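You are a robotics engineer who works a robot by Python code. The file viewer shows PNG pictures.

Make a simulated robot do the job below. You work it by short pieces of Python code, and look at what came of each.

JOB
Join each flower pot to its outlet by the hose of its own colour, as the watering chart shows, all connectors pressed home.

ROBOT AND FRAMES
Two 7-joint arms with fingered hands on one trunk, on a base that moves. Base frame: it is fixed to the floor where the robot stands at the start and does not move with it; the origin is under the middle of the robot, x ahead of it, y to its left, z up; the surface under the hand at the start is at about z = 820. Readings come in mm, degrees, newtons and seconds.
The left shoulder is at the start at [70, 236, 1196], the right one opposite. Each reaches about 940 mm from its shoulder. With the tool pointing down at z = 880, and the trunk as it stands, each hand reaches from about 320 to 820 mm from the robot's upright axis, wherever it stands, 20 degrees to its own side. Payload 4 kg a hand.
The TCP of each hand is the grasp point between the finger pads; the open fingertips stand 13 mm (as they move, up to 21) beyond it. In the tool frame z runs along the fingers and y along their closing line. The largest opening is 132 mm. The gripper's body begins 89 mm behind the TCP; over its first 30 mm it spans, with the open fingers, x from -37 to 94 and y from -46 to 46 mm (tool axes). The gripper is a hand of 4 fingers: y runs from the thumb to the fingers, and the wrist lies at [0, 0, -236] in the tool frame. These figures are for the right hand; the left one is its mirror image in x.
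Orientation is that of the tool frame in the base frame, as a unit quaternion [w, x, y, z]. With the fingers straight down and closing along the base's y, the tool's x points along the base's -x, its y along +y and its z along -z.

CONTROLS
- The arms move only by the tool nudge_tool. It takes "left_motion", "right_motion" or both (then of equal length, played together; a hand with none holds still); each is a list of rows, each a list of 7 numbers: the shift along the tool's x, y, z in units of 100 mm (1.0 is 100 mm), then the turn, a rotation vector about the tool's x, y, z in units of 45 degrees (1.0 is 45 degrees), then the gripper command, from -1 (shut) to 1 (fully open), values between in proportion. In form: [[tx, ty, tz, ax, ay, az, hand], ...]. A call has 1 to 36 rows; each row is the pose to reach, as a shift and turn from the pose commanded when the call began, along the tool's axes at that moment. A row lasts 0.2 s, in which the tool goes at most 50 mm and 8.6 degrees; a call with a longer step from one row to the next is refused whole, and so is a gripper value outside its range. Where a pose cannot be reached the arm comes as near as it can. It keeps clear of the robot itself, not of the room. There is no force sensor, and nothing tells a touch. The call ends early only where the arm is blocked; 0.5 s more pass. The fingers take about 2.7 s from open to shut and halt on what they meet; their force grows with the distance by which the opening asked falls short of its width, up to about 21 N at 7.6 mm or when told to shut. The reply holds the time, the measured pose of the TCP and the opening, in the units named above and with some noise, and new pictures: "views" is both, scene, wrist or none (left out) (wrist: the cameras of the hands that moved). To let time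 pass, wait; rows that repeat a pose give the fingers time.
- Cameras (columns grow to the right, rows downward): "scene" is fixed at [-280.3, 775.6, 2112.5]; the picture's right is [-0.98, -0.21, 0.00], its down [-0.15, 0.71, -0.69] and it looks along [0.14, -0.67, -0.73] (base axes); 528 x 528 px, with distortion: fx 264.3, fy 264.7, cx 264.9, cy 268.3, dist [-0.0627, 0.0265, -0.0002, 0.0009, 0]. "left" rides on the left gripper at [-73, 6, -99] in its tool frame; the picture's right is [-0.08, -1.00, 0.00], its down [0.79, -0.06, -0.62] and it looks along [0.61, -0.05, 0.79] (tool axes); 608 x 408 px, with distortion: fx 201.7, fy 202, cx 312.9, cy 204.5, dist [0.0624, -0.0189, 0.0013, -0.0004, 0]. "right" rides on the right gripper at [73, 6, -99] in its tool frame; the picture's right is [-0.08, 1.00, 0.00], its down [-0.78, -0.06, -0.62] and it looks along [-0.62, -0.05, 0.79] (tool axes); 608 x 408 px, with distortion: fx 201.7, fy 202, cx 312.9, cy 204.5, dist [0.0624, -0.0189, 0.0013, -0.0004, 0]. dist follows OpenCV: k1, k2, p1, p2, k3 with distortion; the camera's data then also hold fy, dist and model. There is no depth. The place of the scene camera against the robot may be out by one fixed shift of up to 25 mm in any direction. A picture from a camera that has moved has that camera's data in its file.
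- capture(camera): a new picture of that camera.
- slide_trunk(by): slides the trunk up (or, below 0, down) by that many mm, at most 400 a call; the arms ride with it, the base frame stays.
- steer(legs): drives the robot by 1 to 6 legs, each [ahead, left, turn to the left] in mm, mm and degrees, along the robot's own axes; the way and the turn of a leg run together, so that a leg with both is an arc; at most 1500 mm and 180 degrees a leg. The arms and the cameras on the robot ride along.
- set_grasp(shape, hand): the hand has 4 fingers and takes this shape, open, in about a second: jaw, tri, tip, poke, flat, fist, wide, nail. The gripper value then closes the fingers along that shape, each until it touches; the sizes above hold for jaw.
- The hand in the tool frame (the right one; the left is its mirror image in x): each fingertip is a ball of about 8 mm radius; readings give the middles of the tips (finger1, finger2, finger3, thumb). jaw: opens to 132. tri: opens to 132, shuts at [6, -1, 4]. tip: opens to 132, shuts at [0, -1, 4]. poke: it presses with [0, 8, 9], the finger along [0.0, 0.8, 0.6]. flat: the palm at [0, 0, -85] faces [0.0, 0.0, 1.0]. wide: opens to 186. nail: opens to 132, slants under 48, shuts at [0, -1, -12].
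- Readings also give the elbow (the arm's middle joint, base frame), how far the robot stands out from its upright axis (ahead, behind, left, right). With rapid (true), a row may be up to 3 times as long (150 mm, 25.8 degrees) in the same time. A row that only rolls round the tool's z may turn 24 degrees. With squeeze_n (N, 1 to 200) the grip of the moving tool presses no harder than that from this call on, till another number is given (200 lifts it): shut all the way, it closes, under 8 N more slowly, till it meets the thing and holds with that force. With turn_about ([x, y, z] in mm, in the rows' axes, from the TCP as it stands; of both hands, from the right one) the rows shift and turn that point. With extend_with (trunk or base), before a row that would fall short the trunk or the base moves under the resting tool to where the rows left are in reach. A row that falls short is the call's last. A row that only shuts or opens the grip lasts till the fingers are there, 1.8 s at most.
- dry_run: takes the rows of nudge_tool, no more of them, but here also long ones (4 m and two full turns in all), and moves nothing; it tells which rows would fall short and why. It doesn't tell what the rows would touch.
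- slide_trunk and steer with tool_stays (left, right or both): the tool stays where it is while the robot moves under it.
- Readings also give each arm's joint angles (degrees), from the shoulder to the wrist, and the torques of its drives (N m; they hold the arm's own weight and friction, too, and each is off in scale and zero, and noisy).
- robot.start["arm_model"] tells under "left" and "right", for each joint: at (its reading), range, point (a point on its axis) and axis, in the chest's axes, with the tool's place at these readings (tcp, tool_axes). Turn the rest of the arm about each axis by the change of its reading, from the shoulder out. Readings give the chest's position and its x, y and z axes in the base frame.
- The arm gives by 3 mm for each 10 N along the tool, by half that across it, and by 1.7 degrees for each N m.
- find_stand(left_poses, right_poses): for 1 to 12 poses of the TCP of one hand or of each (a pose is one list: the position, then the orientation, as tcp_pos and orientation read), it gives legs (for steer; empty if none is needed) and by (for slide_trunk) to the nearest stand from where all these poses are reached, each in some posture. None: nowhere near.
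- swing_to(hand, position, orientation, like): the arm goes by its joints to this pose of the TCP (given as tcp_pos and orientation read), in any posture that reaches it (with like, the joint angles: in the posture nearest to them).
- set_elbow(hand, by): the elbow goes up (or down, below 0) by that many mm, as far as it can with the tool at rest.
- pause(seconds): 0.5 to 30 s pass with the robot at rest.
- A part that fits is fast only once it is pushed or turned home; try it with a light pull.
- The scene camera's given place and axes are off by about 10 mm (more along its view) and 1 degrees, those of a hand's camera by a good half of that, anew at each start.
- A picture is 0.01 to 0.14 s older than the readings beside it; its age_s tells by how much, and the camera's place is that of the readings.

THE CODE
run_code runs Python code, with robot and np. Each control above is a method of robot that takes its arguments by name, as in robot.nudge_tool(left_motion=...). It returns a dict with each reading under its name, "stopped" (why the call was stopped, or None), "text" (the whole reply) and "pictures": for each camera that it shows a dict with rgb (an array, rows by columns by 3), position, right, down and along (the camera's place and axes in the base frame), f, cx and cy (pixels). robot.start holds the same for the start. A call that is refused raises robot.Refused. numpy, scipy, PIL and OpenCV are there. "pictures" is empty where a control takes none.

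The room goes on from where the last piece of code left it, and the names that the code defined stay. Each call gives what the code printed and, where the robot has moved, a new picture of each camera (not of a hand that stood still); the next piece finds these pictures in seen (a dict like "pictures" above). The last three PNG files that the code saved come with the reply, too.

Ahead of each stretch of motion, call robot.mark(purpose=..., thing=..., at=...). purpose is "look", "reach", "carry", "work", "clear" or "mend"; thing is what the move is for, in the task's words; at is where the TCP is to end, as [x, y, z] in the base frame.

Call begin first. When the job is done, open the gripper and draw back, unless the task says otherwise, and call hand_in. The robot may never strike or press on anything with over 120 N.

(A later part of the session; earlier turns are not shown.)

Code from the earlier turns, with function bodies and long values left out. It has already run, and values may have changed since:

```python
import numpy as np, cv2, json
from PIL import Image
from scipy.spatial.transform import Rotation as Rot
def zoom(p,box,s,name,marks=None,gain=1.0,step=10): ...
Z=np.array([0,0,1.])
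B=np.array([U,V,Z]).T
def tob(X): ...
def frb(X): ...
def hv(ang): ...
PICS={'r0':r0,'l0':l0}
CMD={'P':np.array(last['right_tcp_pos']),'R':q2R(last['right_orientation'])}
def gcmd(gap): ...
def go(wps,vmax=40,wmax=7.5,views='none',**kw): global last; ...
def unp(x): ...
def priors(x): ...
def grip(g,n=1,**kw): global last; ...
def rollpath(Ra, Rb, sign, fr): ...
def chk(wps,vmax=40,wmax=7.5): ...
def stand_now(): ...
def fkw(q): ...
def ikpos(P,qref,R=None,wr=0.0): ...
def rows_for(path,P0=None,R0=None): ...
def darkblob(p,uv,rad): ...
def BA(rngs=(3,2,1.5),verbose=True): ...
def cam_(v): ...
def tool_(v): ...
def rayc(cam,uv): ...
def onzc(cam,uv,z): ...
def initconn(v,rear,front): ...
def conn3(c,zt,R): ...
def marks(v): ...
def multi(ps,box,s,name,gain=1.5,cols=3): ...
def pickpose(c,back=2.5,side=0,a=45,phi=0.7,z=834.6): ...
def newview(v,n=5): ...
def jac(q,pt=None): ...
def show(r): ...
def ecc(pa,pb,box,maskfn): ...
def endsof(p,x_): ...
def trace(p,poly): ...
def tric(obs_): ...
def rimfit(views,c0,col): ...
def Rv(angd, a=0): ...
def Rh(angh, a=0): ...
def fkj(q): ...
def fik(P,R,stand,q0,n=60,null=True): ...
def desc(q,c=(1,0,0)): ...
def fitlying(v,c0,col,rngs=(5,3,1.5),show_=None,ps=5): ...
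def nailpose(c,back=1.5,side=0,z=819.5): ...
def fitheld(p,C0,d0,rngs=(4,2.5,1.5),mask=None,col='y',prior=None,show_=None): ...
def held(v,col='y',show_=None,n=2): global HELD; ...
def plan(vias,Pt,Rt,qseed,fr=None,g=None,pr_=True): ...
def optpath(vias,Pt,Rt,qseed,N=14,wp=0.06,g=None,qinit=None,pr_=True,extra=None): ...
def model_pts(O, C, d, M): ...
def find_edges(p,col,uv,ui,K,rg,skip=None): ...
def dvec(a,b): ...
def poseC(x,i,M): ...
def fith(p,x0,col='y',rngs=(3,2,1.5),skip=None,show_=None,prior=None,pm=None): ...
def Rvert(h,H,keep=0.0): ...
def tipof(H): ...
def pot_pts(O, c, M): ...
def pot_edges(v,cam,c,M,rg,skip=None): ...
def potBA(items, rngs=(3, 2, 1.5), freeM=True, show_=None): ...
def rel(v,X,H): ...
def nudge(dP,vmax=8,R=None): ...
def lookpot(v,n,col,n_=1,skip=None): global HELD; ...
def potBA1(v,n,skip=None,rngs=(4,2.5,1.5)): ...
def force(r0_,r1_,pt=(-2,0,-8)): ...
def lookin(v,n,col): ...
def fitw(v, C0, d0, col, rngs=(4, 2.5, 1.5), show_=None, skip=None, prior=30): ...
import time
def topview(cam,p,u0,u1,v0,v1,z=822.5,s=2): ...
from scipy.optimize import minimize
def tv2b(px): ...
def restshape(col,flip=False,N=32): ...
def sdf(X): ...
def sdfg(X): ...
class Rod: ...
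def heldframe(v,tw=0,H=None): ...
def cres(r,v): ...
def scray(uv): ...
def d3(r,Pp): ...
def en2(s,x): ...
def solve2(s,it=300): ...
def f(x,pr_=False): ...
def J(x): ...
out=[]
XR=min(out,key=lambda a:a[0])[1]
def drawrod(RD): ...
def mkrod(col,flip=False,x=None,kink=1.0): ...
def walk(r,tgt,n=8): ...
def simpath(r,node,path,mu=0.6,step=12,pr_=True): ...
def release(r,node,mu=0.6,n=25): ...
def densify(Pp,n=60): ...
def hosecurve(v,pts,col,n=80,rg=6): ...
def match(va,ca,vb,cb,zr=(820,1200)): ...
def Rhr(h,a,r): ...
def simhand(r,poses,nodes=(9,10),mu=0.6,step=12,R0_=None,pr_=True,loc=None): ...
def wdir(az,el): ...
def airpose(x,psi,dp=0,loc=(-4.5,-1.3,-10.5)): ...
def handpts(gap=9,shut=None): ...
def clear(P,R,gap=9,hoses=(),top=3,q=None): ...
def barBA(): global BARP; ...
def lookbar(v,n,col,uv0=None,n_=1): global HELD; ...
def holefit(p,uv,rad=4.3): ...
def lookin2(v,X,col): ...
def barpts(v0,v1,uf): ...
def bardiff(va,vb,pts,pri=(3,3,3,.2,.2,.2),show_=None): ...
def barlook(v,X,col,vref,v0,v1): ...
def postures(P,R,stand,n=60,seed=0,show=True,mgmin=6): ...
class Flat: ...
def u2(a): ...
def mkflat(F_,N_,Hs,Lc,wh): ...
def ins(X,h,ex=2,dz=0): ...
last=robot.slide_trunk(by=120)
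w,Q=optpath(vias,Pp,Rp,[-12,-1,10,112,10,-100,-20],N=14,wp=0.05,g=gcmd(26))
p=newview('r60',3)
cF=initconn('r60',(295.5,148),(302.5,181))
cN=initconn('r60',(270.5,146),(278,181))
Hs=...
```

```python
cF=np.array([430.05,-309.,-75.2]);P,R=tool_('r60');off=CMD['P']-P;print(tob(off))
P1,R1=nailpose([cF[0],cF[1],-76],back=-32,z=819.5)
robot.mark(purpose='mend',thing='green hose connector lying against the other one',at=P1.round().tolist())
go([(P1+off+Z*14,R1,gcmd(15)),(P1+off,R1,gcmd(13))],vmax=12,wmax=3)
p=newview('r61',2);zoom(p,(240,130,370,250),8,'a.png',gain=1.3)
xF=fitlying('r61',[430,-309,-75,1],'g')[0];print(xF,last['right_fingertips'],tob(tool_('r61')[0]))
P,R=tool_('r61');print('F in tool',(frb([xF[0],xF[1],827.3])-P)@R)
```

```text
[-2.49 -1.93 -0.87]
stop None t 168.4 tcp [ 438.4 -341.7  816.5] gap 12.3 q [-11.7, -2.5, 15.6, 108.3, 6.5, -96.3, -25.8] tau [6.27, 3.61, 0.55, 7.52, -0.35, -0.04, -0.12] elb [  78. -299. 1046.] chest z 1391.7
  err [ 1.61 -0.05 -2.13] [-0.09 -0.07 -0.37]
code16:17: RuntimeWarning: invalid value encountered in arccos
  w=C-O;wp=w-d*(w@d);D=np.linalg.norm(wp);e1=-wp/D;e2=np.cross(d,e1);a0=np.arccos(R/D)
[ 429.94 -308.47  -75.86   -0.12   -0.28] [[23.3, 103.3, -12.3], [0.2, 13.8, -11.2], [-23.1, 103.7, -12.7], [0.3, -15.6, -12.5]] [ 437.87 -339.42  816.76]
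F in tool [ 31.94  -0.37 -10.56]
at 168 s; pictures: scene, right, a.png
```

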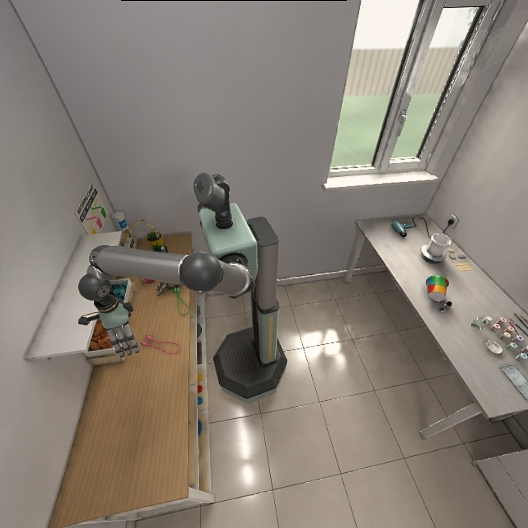

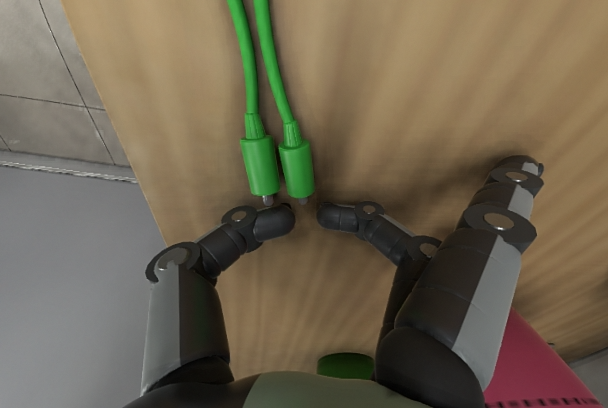

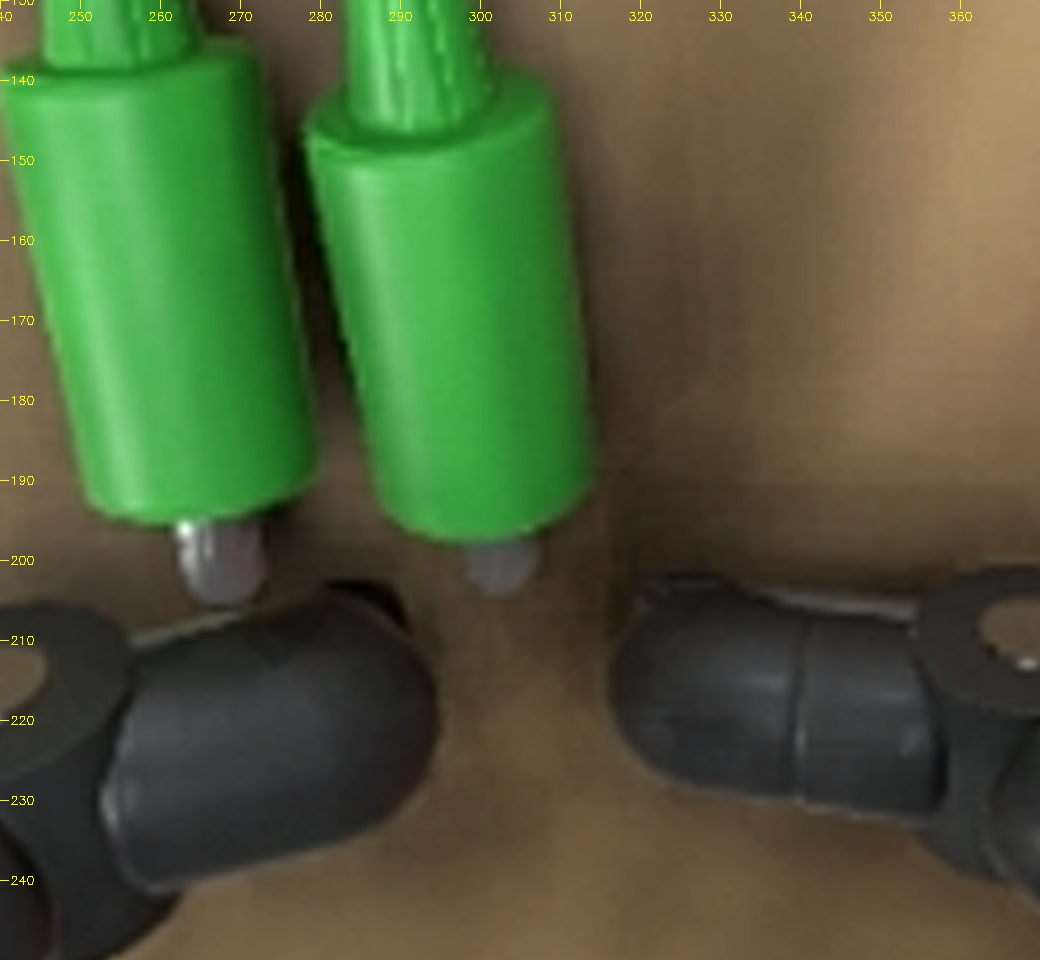

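```python
R1=CMD['R'];go([(CMD['P']+R1[:,0]*11+Z*0.8+R1[:,1]*0.8,R1,gcmd(13))],vmax=4)
p=newview('r62',2);zoom(p,(240,130,370,250),8,'a.png',gain=1.3)
xF=fitlying('r62',xF,'g')[0];P,R=tool_('r62');print(xF,tob(P),'F in tool',(frb([xF[0],xF[1],827.3])-P)@R)
```

```text
stop None t 169.5 tcp [ 436.4 -330.4  818.2] gap 13.3 q [-12.2, -2.1, 13.6, 108.9, 6.8, -96.5, -24.2] tau [5.41, 2.48, 0.54, 8.0, -0.3, 0.01, -0.05] elb [  79. -299. 1048.] chest z 1391.8
  err [ 1.49  0.3  -1.23] [-0.17 -0.15 -0.37]
[ 428.66 -308.01  -77.23   -2.36   -0.27] [ 435.46 -330.08  818.08] F in tool [23.05 -1.37 -9.24]
at 170 s; pictures: scene, right, a.png
```

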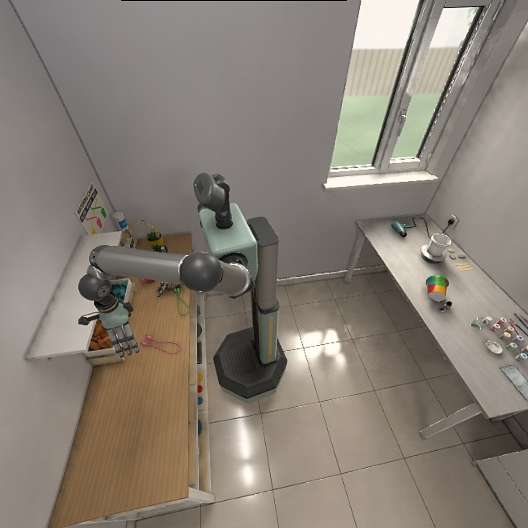

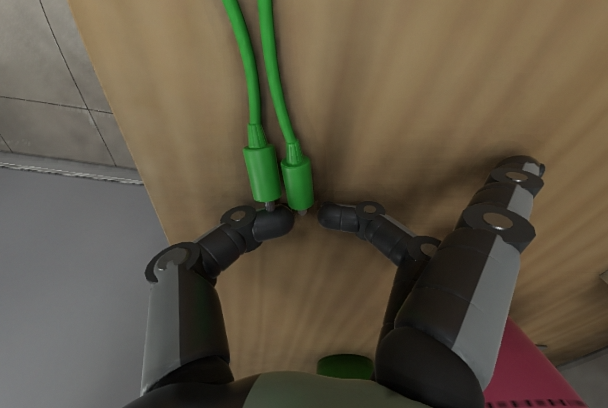

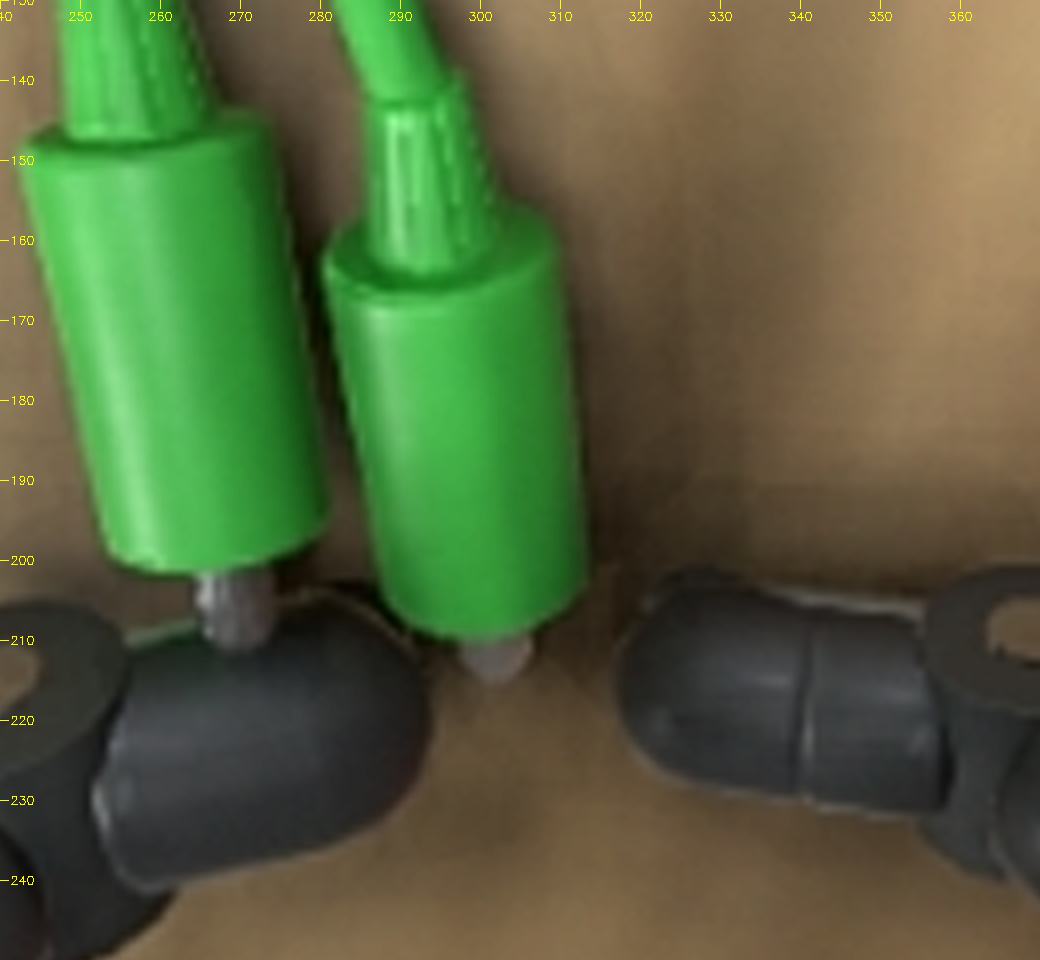

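```python
go([(CMD['P']+R1[:,0]*2.4-Z*0.8-R1[:,1]*0.6,R1,gcmd(10))],vmax=4)
grip(-1,squeeze_n=5)
p=newview('r63',1);zoom(p,(240,130,370,250),8,'a.png',gain=1.3)
xF=fitlying('r63',xF,'g')[0];P,R=tool_('r63');print(xF,tob(P),'F in tool',(frb([xF[0],xF[1],827.3])-P)@R)
```

```text
stop None t 170.3 tcp [ 435.6 -328.2  817.7] gap 11.2 q [-12.4, -2.1, 13.1, 108.9, 6.9, -96.2, -23.7] tau [4.73, 2.27, 0.92, 7.91, -0.25, -0.15, -0.08] elb [  77. -296. 1048.] chest z 1391.8
  err [ 1.9   0.41 -0.93] [-0.17 -0.15 -0.37]
stop None t 171.4 tcp [ 435.9 -328.3  818.6] gap 0.2 q [-12.5, -2.1, 13.1, 109.0, 6.9, -96.2, -23.8] tau [4.86, 2.27, 0.78, 7.33, -0.31, -0.34, -0.05] elb [  77. -296. 1048.] chest z 1391.8
[[23.0, 100.1, -9.7], [0.5, 4.4, -12.4], [-22.9, 97.7, -7.8], [0.0, -8.0, -13.2]]
[ 431.66 -307.53  -77.04   -0.     -0.  ] [ 436.5  -327.38  817.35] F in tool [20.41  0.08 -9.99]
at 172 s; pictures: scene, right, a.png
```

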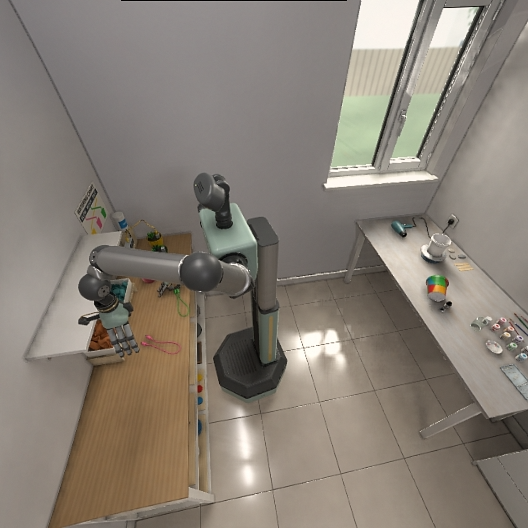

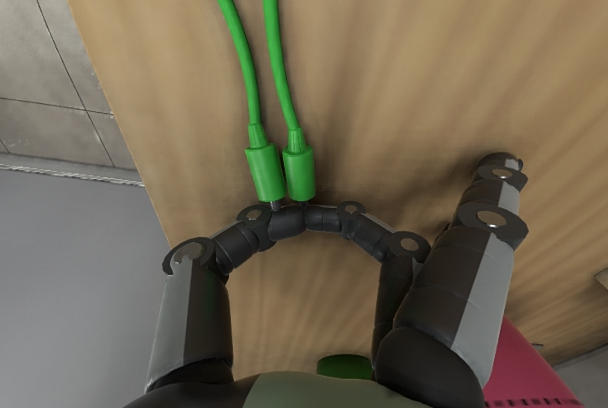

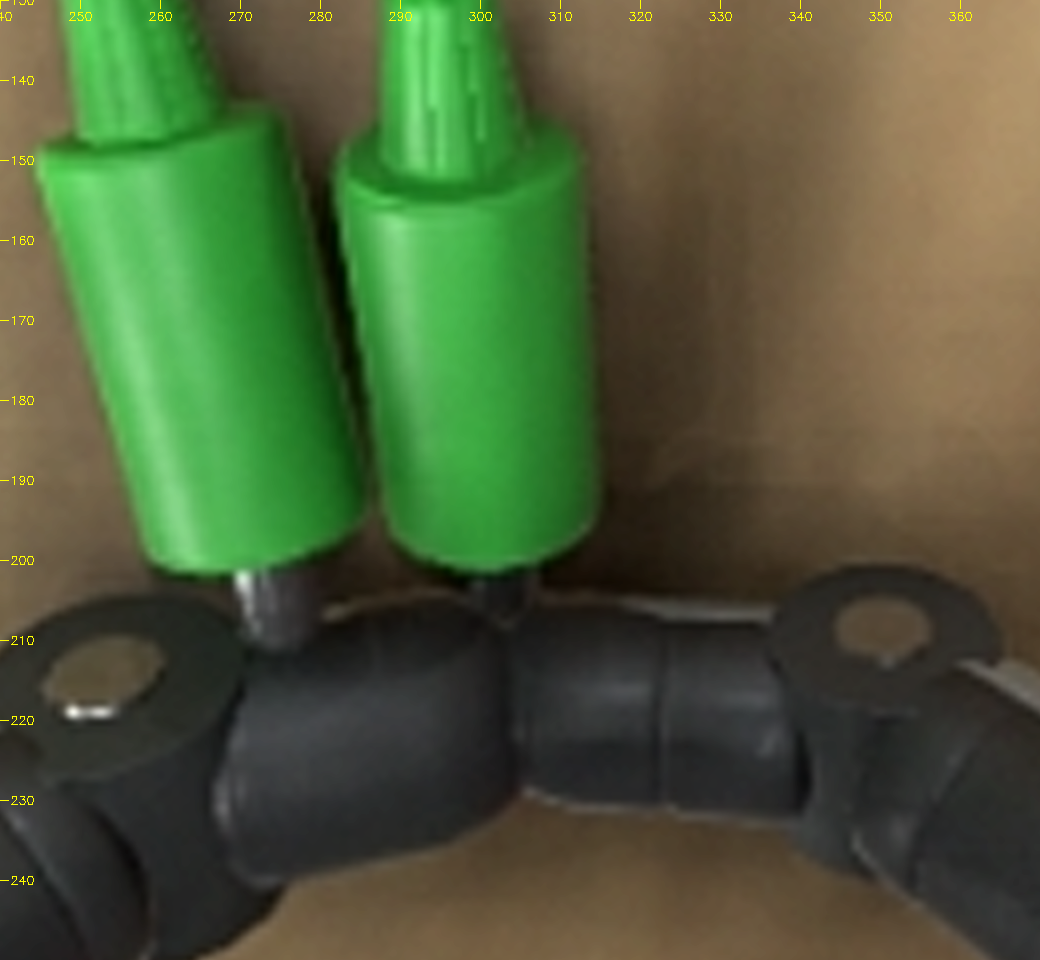

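```python
p=newview('r63',3);P,R=tool_('r63')
cF=initconn('r63',(297,149),(302,193));cN=initconn('r63',(259,146),(271,195))
xF=fitw('r63',[cF[0],cF[1],828],(cF[2],0),'g',rngs=(4,2,1.5),skip=lambda uv,K:K==3,show_='a.png');xN=fitw('r63',[cN[0],cN[1],829],(cN[2],9),'g',rngs=(4,2,1.5),skip=lambda uv,K:K==3)
print(fitlying('r63',cF,'g'),fitlying('r63',cN,'g'));print(tob(P),tob(CMD['P']))
def csd(a,b,Q):   # a: front node, b: rear node of the body; Q points -> distance to body and pin
    d=(a-b)/np.linalg.norm(a-b);q=Q-(a+b)/2;s=q@d;t=np.abs(q@[-d[1],d[0]])
    return np.r_[np.hypot(np.maximum(np.abs(s)-12.9,0),np.maximum(t-7.1,0)),np.hypot(s-np.clip(s,12.9,19.7),t)-2.5]
def step2(s,Q,rq,mu=0.7):
    X0=s.X.copy();n=len(X0);I,Jx=np.triu_indices(n,6);rr=np.r_[rq,rq]
    def ce(z): return 2*(np.maximum(0,rr-csd(z[:2],z[2:],Q))**2).sum()
    def f(x):
        X=x.reshape(-1,2);d=np.diff(X,axis=0);l=np.linalg.norm(d,axis=1);a=np.unwrap(np.arctan2(d[:,1],d[:,0]));k=np.diff(a)-s.k0
        E=.5*(s.kb*k*k).sum()+10*((l-s.l)**2).sum();m=s.kb*k;ga=np.r_[0,m]-np.r_[m,0];gd=ga[:,None]*np.c_[-d[:,1],d[:,0]]/l[:,None]**2+20*((l-s.l)/l)[:,None]*d
        G=np.zeros_like(X);G[1:]+=gd;G[:-1]-=gd;e=X-X0;le=np.sqrt((e*e).sum(1)+.03**2);E+=mu*(s.w*le).sum();G+=mu*(s.w/le)[:,None]*e
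        dd=X[I]-X[Jx];ld=np.linalg.norm(dd,axis=1);pe=np.maximum(0,s.rad[I]+s.rad[Jx]-ld);E+=2*(pe**2).sum();g=-4*(pe/ld)[:,None]*dd;np.add.at(G,I,g);np.add.at(G,Jx,-g)
        for i,j in ((1,2),(n-2,n-3)):
            z=np.r_[X[i],X[j]];e0=ce(z)
            if e0>0: E+=e0;g=np.array([(ce(z+1e-4*v)-ce(z-1e-4*v))/2e-4 for v in np.eye(4)]);G[i]+=g[:2];G[j]+=g[2:]
        return E,G.ravel()
    s.X=minimize(f,X0.ravel(),jac=True,method='BFGS',options=dict(gtol=2e-3,maxiter=200)).x.reshape(-1,2)
def fingers2(T,yaw,gap):   # T: the thumb ball's centre
    y=u2(yaw+90);return np.array([T-y*t for t in (0,5,10,15,22)]+[T+y*(gap+17+t) for t in (0,7,14,22)]),np.array([9.3,9.3,9.3,9.3,10.5,7.8,8,8,9])
def frep(fl,t=''): X=fl.X;print(t,'F',X[1:3].mean(0).round(),np.degrees(np.arctan2(*(X[0]-X[2])[::-1])).round(),'N',X[-3:-1].mean(0).round(),np.degrees(np.arctan2(*(X[-1]-X[-3])[::-1])).round(),'Ntip',X[-1].round())
def sweep(fl,path,stp=1.5,pr_=True):
    for a,b in zip(path,path[1:]):
        a,b=np.array(a,float),np.array(b,float);n=int(max(np.linalg.norm(b[:2]-a[:2])/stp,abs(b[2]-a[2])/3,1))
        for f_ in np.linspace(0,1,n+1)[1:]: c=a+(b-a)*f_;step2(fl,*fingers2(c[:2],c[2],c[3]))
        if pr_: frep(fl,b)
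```

```text
free [ 429.73 -299.63  827.65  -77.59   -0.43] sd [0.03 0.18 0.29 0.19 0.52] [28 11  8  0  6  8] rms 0.66
free [ 413.6  -301.04  829.53  -72.71   10.66] sd [0.06 0.17 0.26 0.29 0.64] [27  9  5  0  6  9] rms 0.95
(array([ 429.89, -299.99,  -78.16,   -0.55,   -0.28]), 7, 0.08) (array([ 413.88, -300.09,  -69.77,   19.07,   -0.53]), 16, 0.09)
[ 436.62 -327.73  818.57] [ 433.71 -328.57  818.63]
at 172 s; pictures: a.png
```

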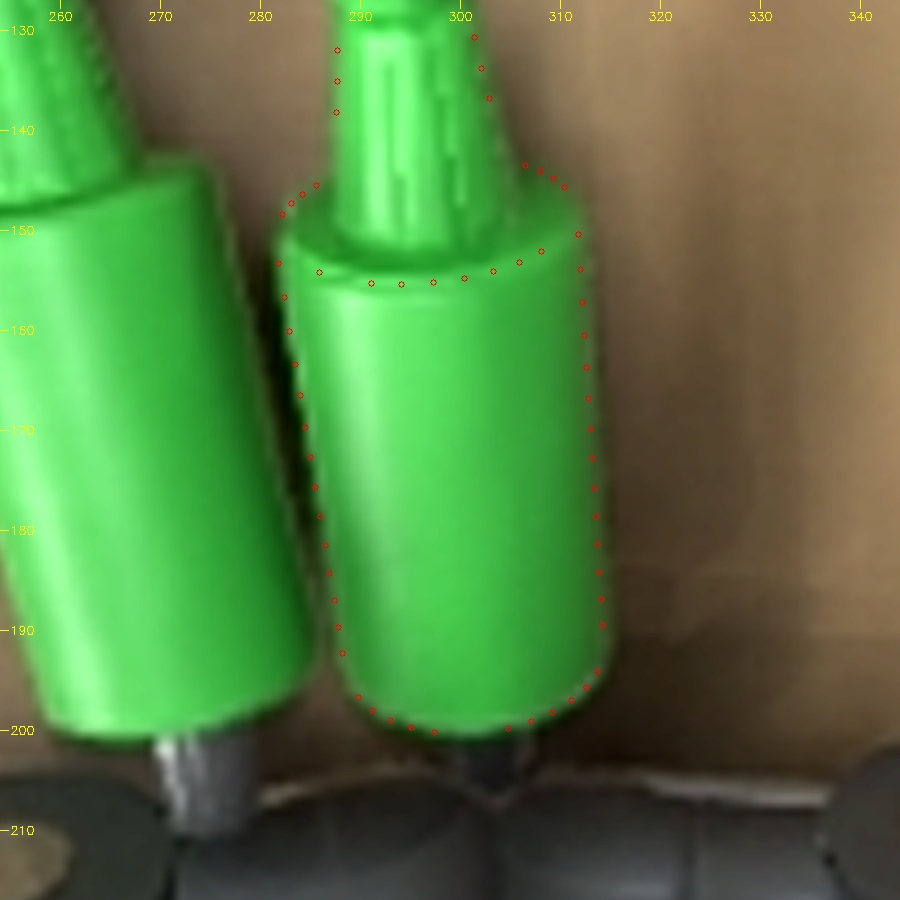

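```python
Hs2=Hs+[-1.5,8]
def trial(path,Lc=97,wh=1.4,mu=0.7):
    fl=mkflat((429.7,-299.6,-77.6),(413.6,-301,-72.7),Hs2,Lc,wh);fl.step([]);sweep(fl,path);fl.step([]);frep(fl,'free');return fl
# thumb ball beside F's pin: 11.8 to the right, 21 ahead of the centre
T0=np.array([429.7,-299.6])+u2(-77.6)*21-u2(12.4)*12.3;print(T0)
t0=time.time()
for yaw,az1,az2 in ((-65,20,25),(-55,25,35),(-55,35,40)):
    T1=T0+u2(az1)*25;T2=T1+u2(az2)*30
    print('--',yaw,az1,az2);trial([(423,-333,-72,16),(*T0,yaw,18),(*T1,yaw,20),(*T2,yaw+5,20)])
print(time.time()-t0)
```

```text
[ 422.2  -322.75]
-- -65 20 25
[ 422.2  -322.75  -65.     18.  ] F [ 430. -300.] -78.0 N [ 410. -295.] -77.0 Ntip [ 414. -314.]
[ 445.69 -314.2   -65.     20.  ] F [ 447. -290.] -64.0 N [ 410. -295.] -76.0 Ntip [ 415. -314.]
[ 472.88 -301.52  -60.     20.  ] F [ 467. -275.] -54.0 N [ 410. -295.] -76.0 Ntip [ 415. -314.]
free F [ 467. -276.] -59.0 N [ 410. -295.] -76.0 Ntip [ 415. -314.]
-- -55 25 35
[ 422.2  -322.75  -55.     18.  ] F [ 430. -300.] -78.0 N [ 409. -297.] -81.0 Ntip [ 412. -316.]
[ 444.85 -312.19  -55.     20.  ] F [ 447. -288.] -65.0 N [ 409. -297.] -78.0 Ntip [ 413. -316.]
[ 469.43 -294.98  -50.     20.  ] F [ 467. -271.] -56.0 N [ 409. -297.] -77.0 Ntip [ 413. -316.]
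free F [ 467. -271.] -58.0 N [ 409. -297.] -77.0 Ntip [ 413. -316.]
-- -55 35 40
[ 422.2  -322.75  -55.     18.  ] F [ 430. -300.] -78.0 N [ 409. -297.] -81.0 Ntip [ 412. -316.]
[ 442.68 -308.41  -55.     20.  ] F [ 445. -285.] -67.0 N [ 408. -295.] -79.0 Ntip [ 412. -315.]
[ 465.66 -289.13  -50.     20.  ] F [ 465. -265.] -59.0 N [ 408. -295.] -78.0 Ntip [ 412. -314.]
free F [ 465. -266.] -59.0 N [ 408. -295.] -78.0 Ntip [ 412. -314.]
14.684549570083618
at 172 s; pictures: none, as the robot has not moved
```

```python
P,R=tool_('r63');off=CMD['P']-P;off[2]=0;ZC=CMD['P'][2]-0.4;off*=0.7
def thumbpose(T,yaw,gap):
    R=Rv(yaw);P=frb([*T,0])+R[:,1]*(gap/2+9.5)+off;P[2]=ZC;return P,R,gcmd(gap)
grip(gcmd(16),squeeze_n=200)
go([thumbpose((423,-331),-70,17),thumbpose(T0+u2(102)*0.5,-58,18)],vmax=5,wmax=5)
p=newview('r64',2);zoom(p,(240,130,370,250),8,'a.png',gain=1.3);P,R=tool_('r64');print(tob(P),'thumb',tob(P+R@last['right_fingertips'][3]))
xF=fitw('r64',xF[:3],xF[3:],'g',rngs=(5,3,1.5),skip=lambda uv,K:K==3)
```

```text
stop None t 173.2 tcp [ 435.6 -328.3  818.3] gap 15.5 q [-12.5, -2.1, 13.1, 109.0, 6.9, -96.2, -23.8] tau [5.5, 3.54, 0.62, 7.85, -0.29, -0.12, -0.09] elb [  77. -297. 1047.] chest z 1391.8
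[[23.0, 103.1, -12.2], [0.1, 16.4, -10.4], [-23.2, 99.6, -9.6], [0.0, -18.0, -11.3]]
stop None t 174.6 tcp [ 437.  -313.9  819.8] gap 17.3 q [-12.4, -3.1, 13.2, 109.4, -0.2, -96.2, -35.0] tau [5.73, 2.24, 0.42, 7.99, -0.34, -0.19, -0.08] elb [  76. -294. 1046.] chest z 1392.2
  err [ 1.23 -0.89  1.57] [-0.06 -0.25 -0.45]
[ 435.69 -314.3   819.24] thumb [ 420.77 -323.5   831.4 ]
free [ 428.16 -297.94  828.64  -77.93   -0.48] sd [0.08 0.2  0.29 0.19 0.52] [28 13  8  0  6  8] rms 0.56
at 175 s; pictures: scene, right, a.png
```

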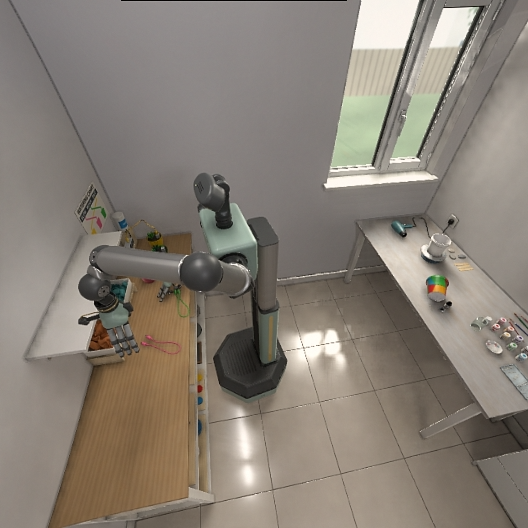

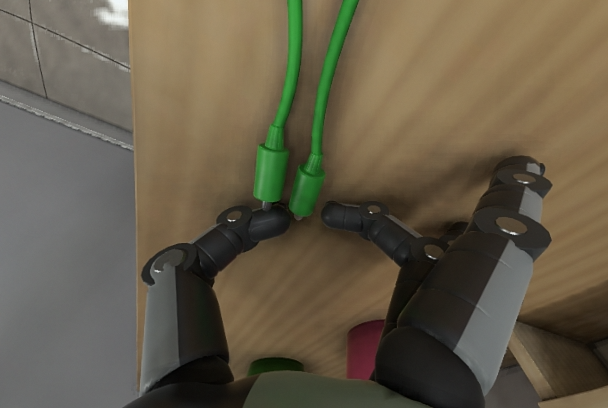

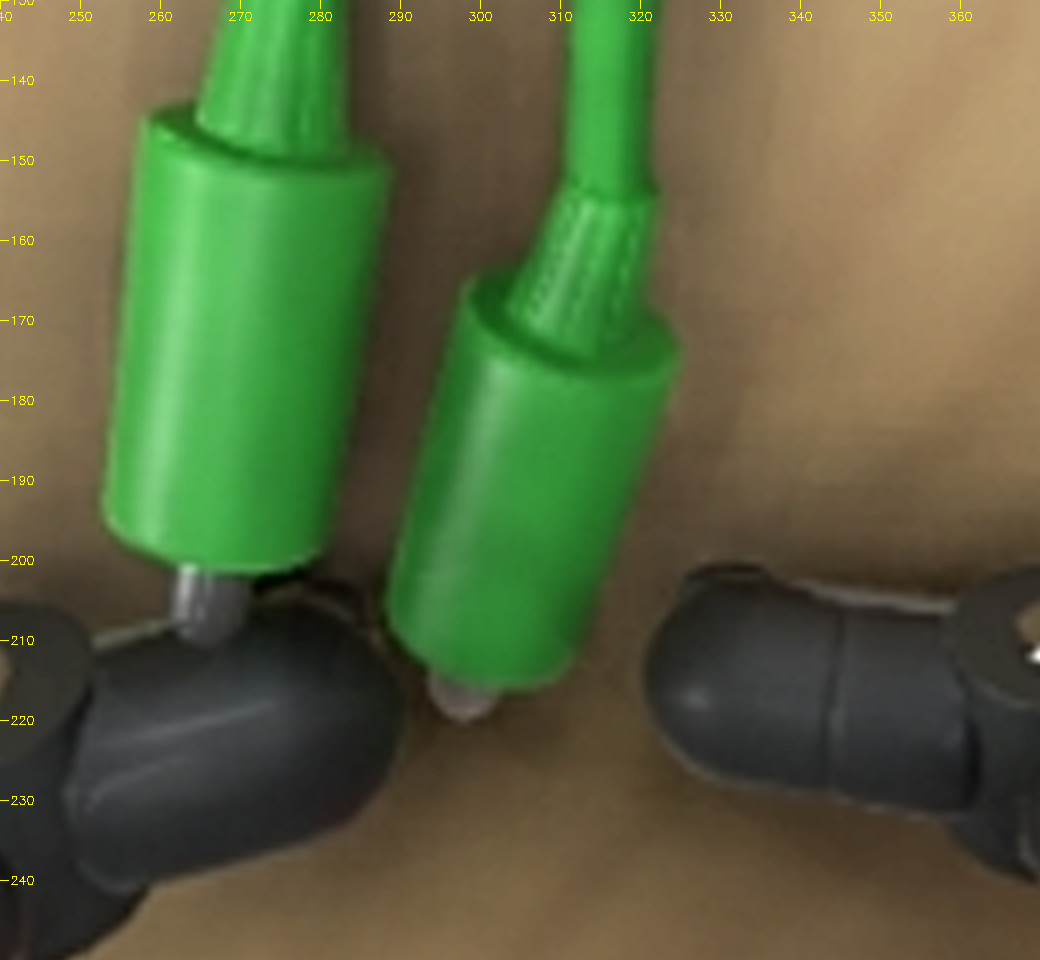

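```python
R1=CMD['R'];Pa=CMD['P']+hv(98)*3.2-Z*2.0
go([(Pa,R1,gcmd(19)),(Pa+hv(40)*6,R1,gcmd(19)),(Pa+hv(40)*6+hv(27)*22,R1,gcmd(20))],vmax=6)
p=newview('r65',2);zoom(p,(200,100,400,260),5,'a.png',gain=1.3);P,R=tool_('r65');print(tob(P),'thumb',tob(P+R@last['right_fingertips'][3]))
```

```text
stop None t 176.4 tcp [ 461.2 -296.1  817.2] gap 19.2 q [-8.7, -1.6, 10.0, 105.6, 0.3, -96.5, -32.0] tau [6.94, 2.16, 0.56, 7.48, -0.32, 0.09, -0.11] elb [  97. -296. 1041.] chest z 1392.2
  err [ 1.75 -0.07  0.97] [ 0.09 -0.07 -0.42]
[ 460.58 -296.92  817.3 ] thumb [ 444.2  -306.96  829.38]
at 177 s; pictures: scene, right, a.png
```

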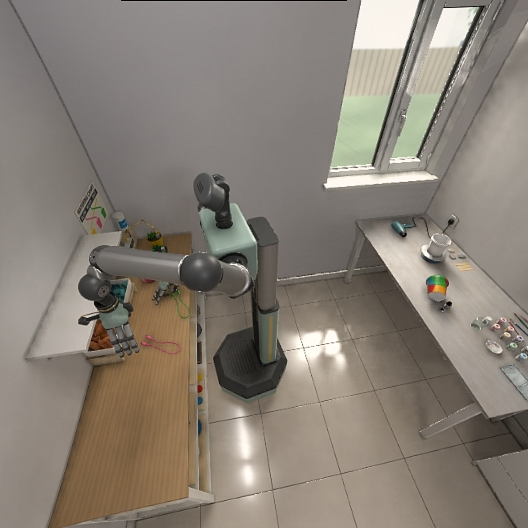

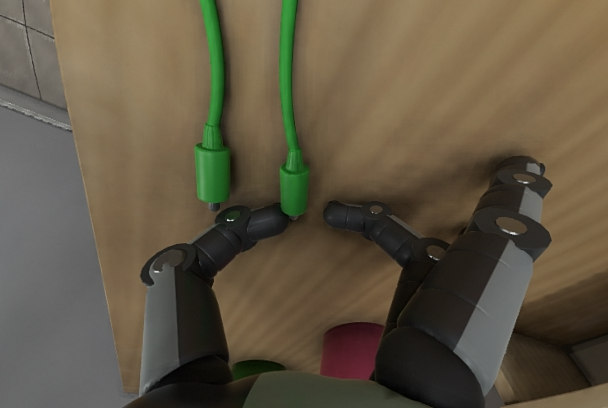

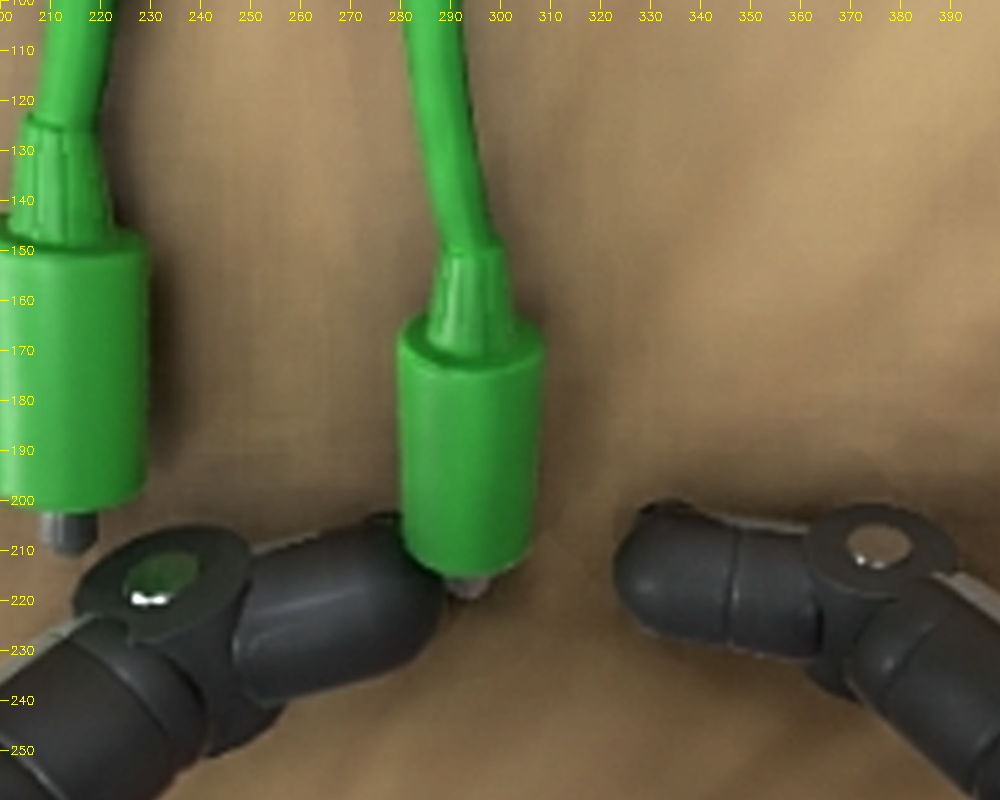

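```python
Pa=CMD['P']+hv(27)*33;R2=Rv(-54)
go([(Pa,R2,gcmd(21)),(Pa-R2[:,1]*5,R2,gcmd(24))],vmax=6)
p=newview('r66',2);zoom(p,(120,80,400,260),4,'a.png',gain=1.3);P,R=tool_('r66');print(tob(P),'thumb',tob(P+R@last['right_fingertips'][3]))
```

```text
stop None t 178.4 tcp [ 487.8 -283.8  816.7] gap 25.8 q [-4.3, -0.6, 8.1, 101.1, -1.0, -96.7, -32.8] tau [5.89, 2.43, 1.03, 6.15, -0.26, -0.17, -0.08] elb [ 126. -297. 1042.] chest z 1392.2
  err [2.98 0.24 0.47] [-0.18  0.14 -0.36]
[ 485.67 -282.45  817.28] thumb [ 468.07 -294.26  829.42]
at 178 s; pictures: scene, right, a.png
```

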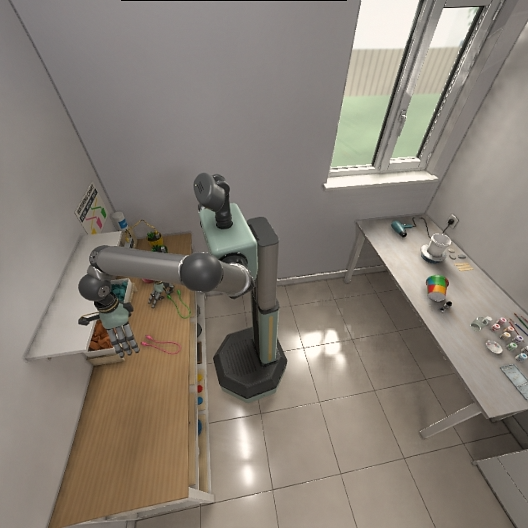

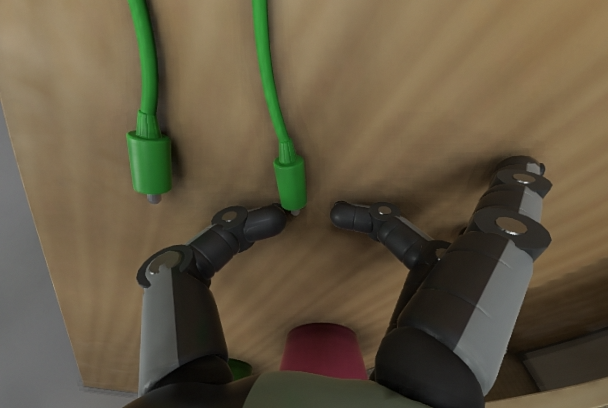

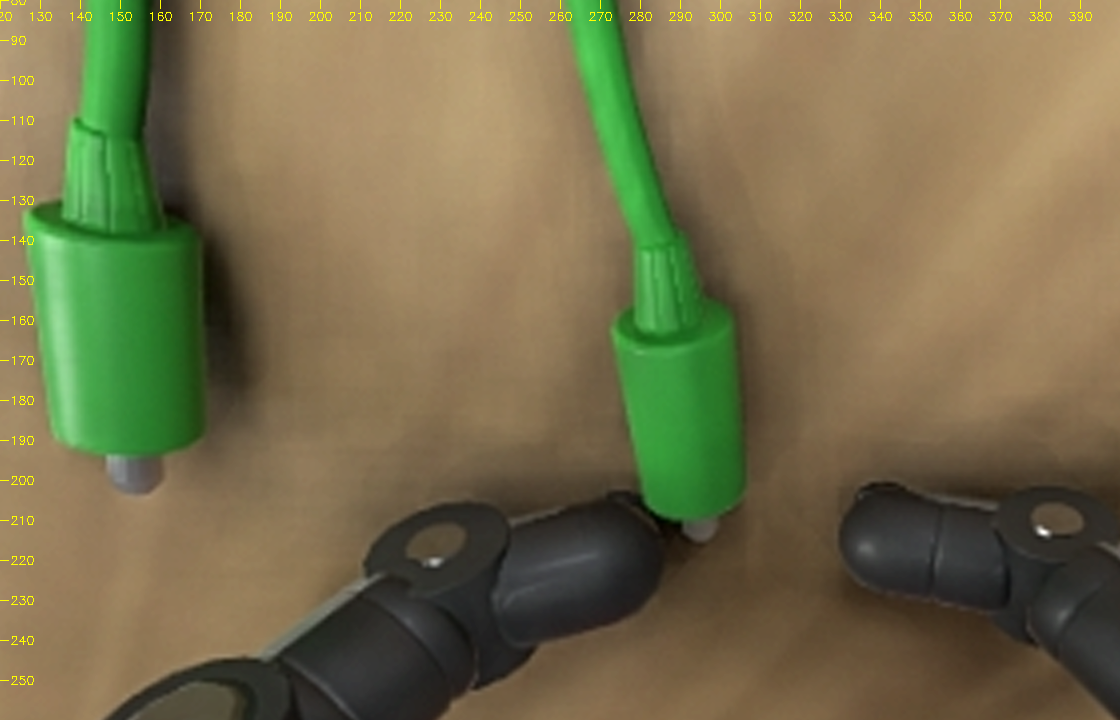

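```python
cF=initconn('r66',(288,160),(293.5,203));xF=fitw('r66',[cF[0],cF[1],828],(cF[2],0),'g',rngs=(4,2,1.5));lF=fitlying('r66',cF,'g');print(lF)
cN=initconn('r66',(148,133),(151,186));lN=fitlying('r66',cN,'g');print(lN)
c=lF[0];P,R=tool_('r66');off=CMD['P']-P;print(tob(off));off[2]=0
Pg,Rg=nailpose(c,back=4,z=CMD['P'][2]);print('N in tool',(frb([*lN[0][:2],828])-Pg)@Rg)
Pm,_=nailpose(c,back=-24,z=CMD['P'][2])
robot.mark(purpose='reach',thing='green hose connector',at=Pg.round().tolist())
go([(Pm+off,Rg,gcmd(26)),(Pg+off,Rg,gcmd(24))],vmax=7)
p=newview('r67',2);P,R=tool_('r67');C=(frb([c[0],c[1],827.3])-P)@R;print(tob(P),C)
H=fith(p,np.r_[C,180,0],'g',rngs=(5,3,2,1.5),show_='a.png')
```

```text
free [ 467.59 -265.14  828.74  -56.21   -1.59] sd [0.06 0.16 0.25 0.16 0.34] [28 13  8  9  6  9] rms 0.53
(array([ 467.82, -265.73,  -56.62,   -2.87,   -0.08]), 28, 0.19)
(array([ 407.53, -288.23,  -70.42,   17.11,   -0.28]), 22, 0.23)
[-0.82 -1.54 -1.06]
N in tool [ 10.37 -64.22 -11.77]
stop None t 179.9 tcp [ 469.3 -263.4  816.3] gap 21.7 q [-7.2, -0.2, 4.1, 103.9, 0.7, -96.5, -27.8] tau [7.53, 2.33, 0.07, 7.19, -0.34, -0.06, -0.07] elb [ 110. -300. 1045.] chest z 1392.2
  err [ 3.23 -0.32  0.07] [-0.16 -0.01 -0.38]
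[ 467.96 -263.02  815.7 ] [ -2.25  -1.6  -11.59]
held [ -1.43  -2.84 -11.38 178.75  -0.53] sd [0.34 0.07 0.34 0.41 0.2 ] tip [-23.64  -3.05 -10.9 ] n [28 13  8  4  6  9] rms 0.64
at 180 s; pictures: scene, right, a.png
```

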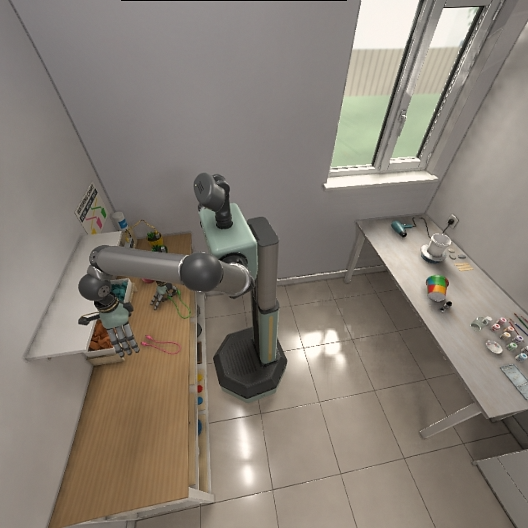

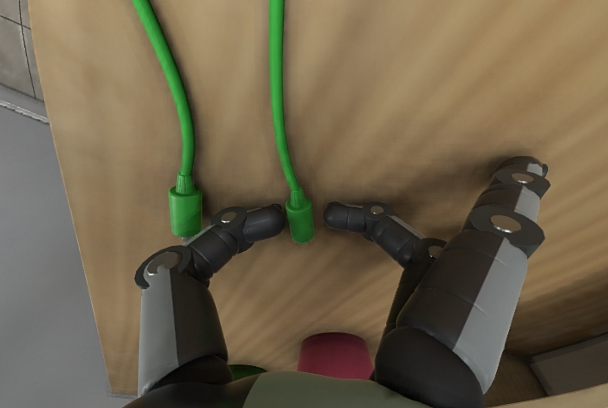

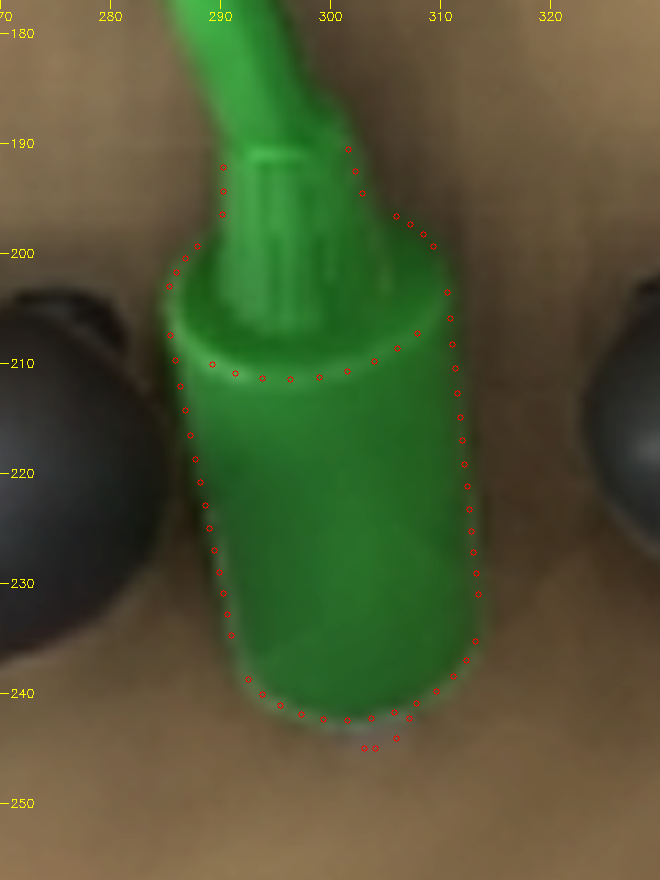

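```python
def frameof(P,R,H):
    e1=-dvec(*H[3:]);e3=np.array([0,0,-1.]);e3-=e1*(e3@e1);e3/=np.linalg.norm(e3);return tob(P+R@H[:3]),B.T@R@np.array([e1,np.cross(e3,e1),e3]).T
def simcarry(r,poses,H,mu=0.7,step=12,pr_=False):
    for (Pa,Ra),(Pb,Rb) in zip(poses,poses[1:]):
        w=Rot.from_matrix(Rb@Ra.T).as_rotvec();n=max(1,int(np.linalg.norm(Pb-Pa)/step),int(np.degrees(np.linalg.norm(w))/5))
        for f_ in np.linspace(0,1,n+1)[1:]:
            X0=r.X.copy();r.base(*frameof(Pa+(Pb-Pa)*f_,Rot.from_rotvec(w*f_).as_matrix()@Ra,H));r.pins=[];r.anch=(X0,r.Fn.copy(),r.Ng.copy(),mu);r.solve(120);r.anch=(X0,r.Fn.copy(),r.Ng.copy(),mu);r.solve(120);r.anch=None
        if pr_: print(tob(Pb).round(),'end',r.end().round(),'N',r.Fn[0].sum().round(1),'mid',r.X[8].round(),'min u',r.X[:,0].min().round())
    return r
def startrod(col,flip,P,R,H,endc,x,kink=0.3):
    r=mkrod(col,flip,x,kink);r.base(*frameof(P,R,H));d=u2(endc[2]);r.pins=[(r.N+4,np.r_[np.array(endc[:2])+d*19.7,828],np.array([.3,.3,0])),(r.N+2,np.r_[np.array(endc[:2])-d*7,828],np.array([.3,.3,0]))];r.solve();r.pins=[];r.fric(0.7,1);return r
P67,R67=tool_('r67');XRa,XRb=XR,out[0][1]
st=(np.array(last['chest position']),last['robot x, y, heading'][2])
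for h in (-25,5):
    Pt,Rt=ins(frb((510,-626.5,924.1)),h,ex=0,dz=24)
    vias=[(470,-280,880),(475,-330,945),(475,-410,1000),(475,-500,1020),(490,-580,1005)]
    w,Q=optpath(vias,Pt,Rt,[-30,10,35,90,0,22,115],N=14,wp=0.1,g=-1,pr_=(h==-25))
    print([clear(P,R,9,q=q)[0][:2] for (P,R,g),q in zip(w,Q)])
    for x_ in (XRa,XRb):
        r=startrod('g',True,P67,R67,H,lN[0],x_);simcarry(r,[(P67,R67)]+[a[:2] for a in w]+[(Pt-Z*33,Rt)],H,pr_=(x_ is XRa));print('final',r.end().round(),r.X[::4].round().tolist())
```

```text
Traceback (most recent call last):
  File "code147", line 17, in <module>
    w,Q=optpath(vias,Pt,Rt,[-30,10,35,90,0,22,115],N=14,wp=0.1,g=-1,pr_=(h==-25))
        ~~~~~~~^^^^^^^^^^^^^^^^^^^^^^^^^^^^^^^^^^^^^^^^^^^^^^^^^^^^^^^^^^^^^^^^^^
  File "code58", line 4, in optpath
    qB,e,mg,J=fik(Pt,Rt,(cp,hd),qseed)
              ~~~^^^^^^^^^^^^^^^^^^^^^
  File "code50", line 13, in fik
    X,Rt,Pj,J=fkj(q);w=cv2.Rodrigues(Rr@Rt.T)[0].ravel();e=np.r_[p-X,w*200]
              ~~~^^^
  File "code50", line 8, in fkj
    X=R@T0+t;return X,R@RT0,P,np.vstack([np.cross(A,X-P).T,A.T*200])*np.pi/180
      ~^~~
ValueError: matmul: Input operand 1 has a mismatch in its core dimension 0, with gufunc signature (n?,k),(k,m?)->(n?,m?) (size 2 is different from 3)
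at 180 s; pictures: none, as the robot has not moved
```

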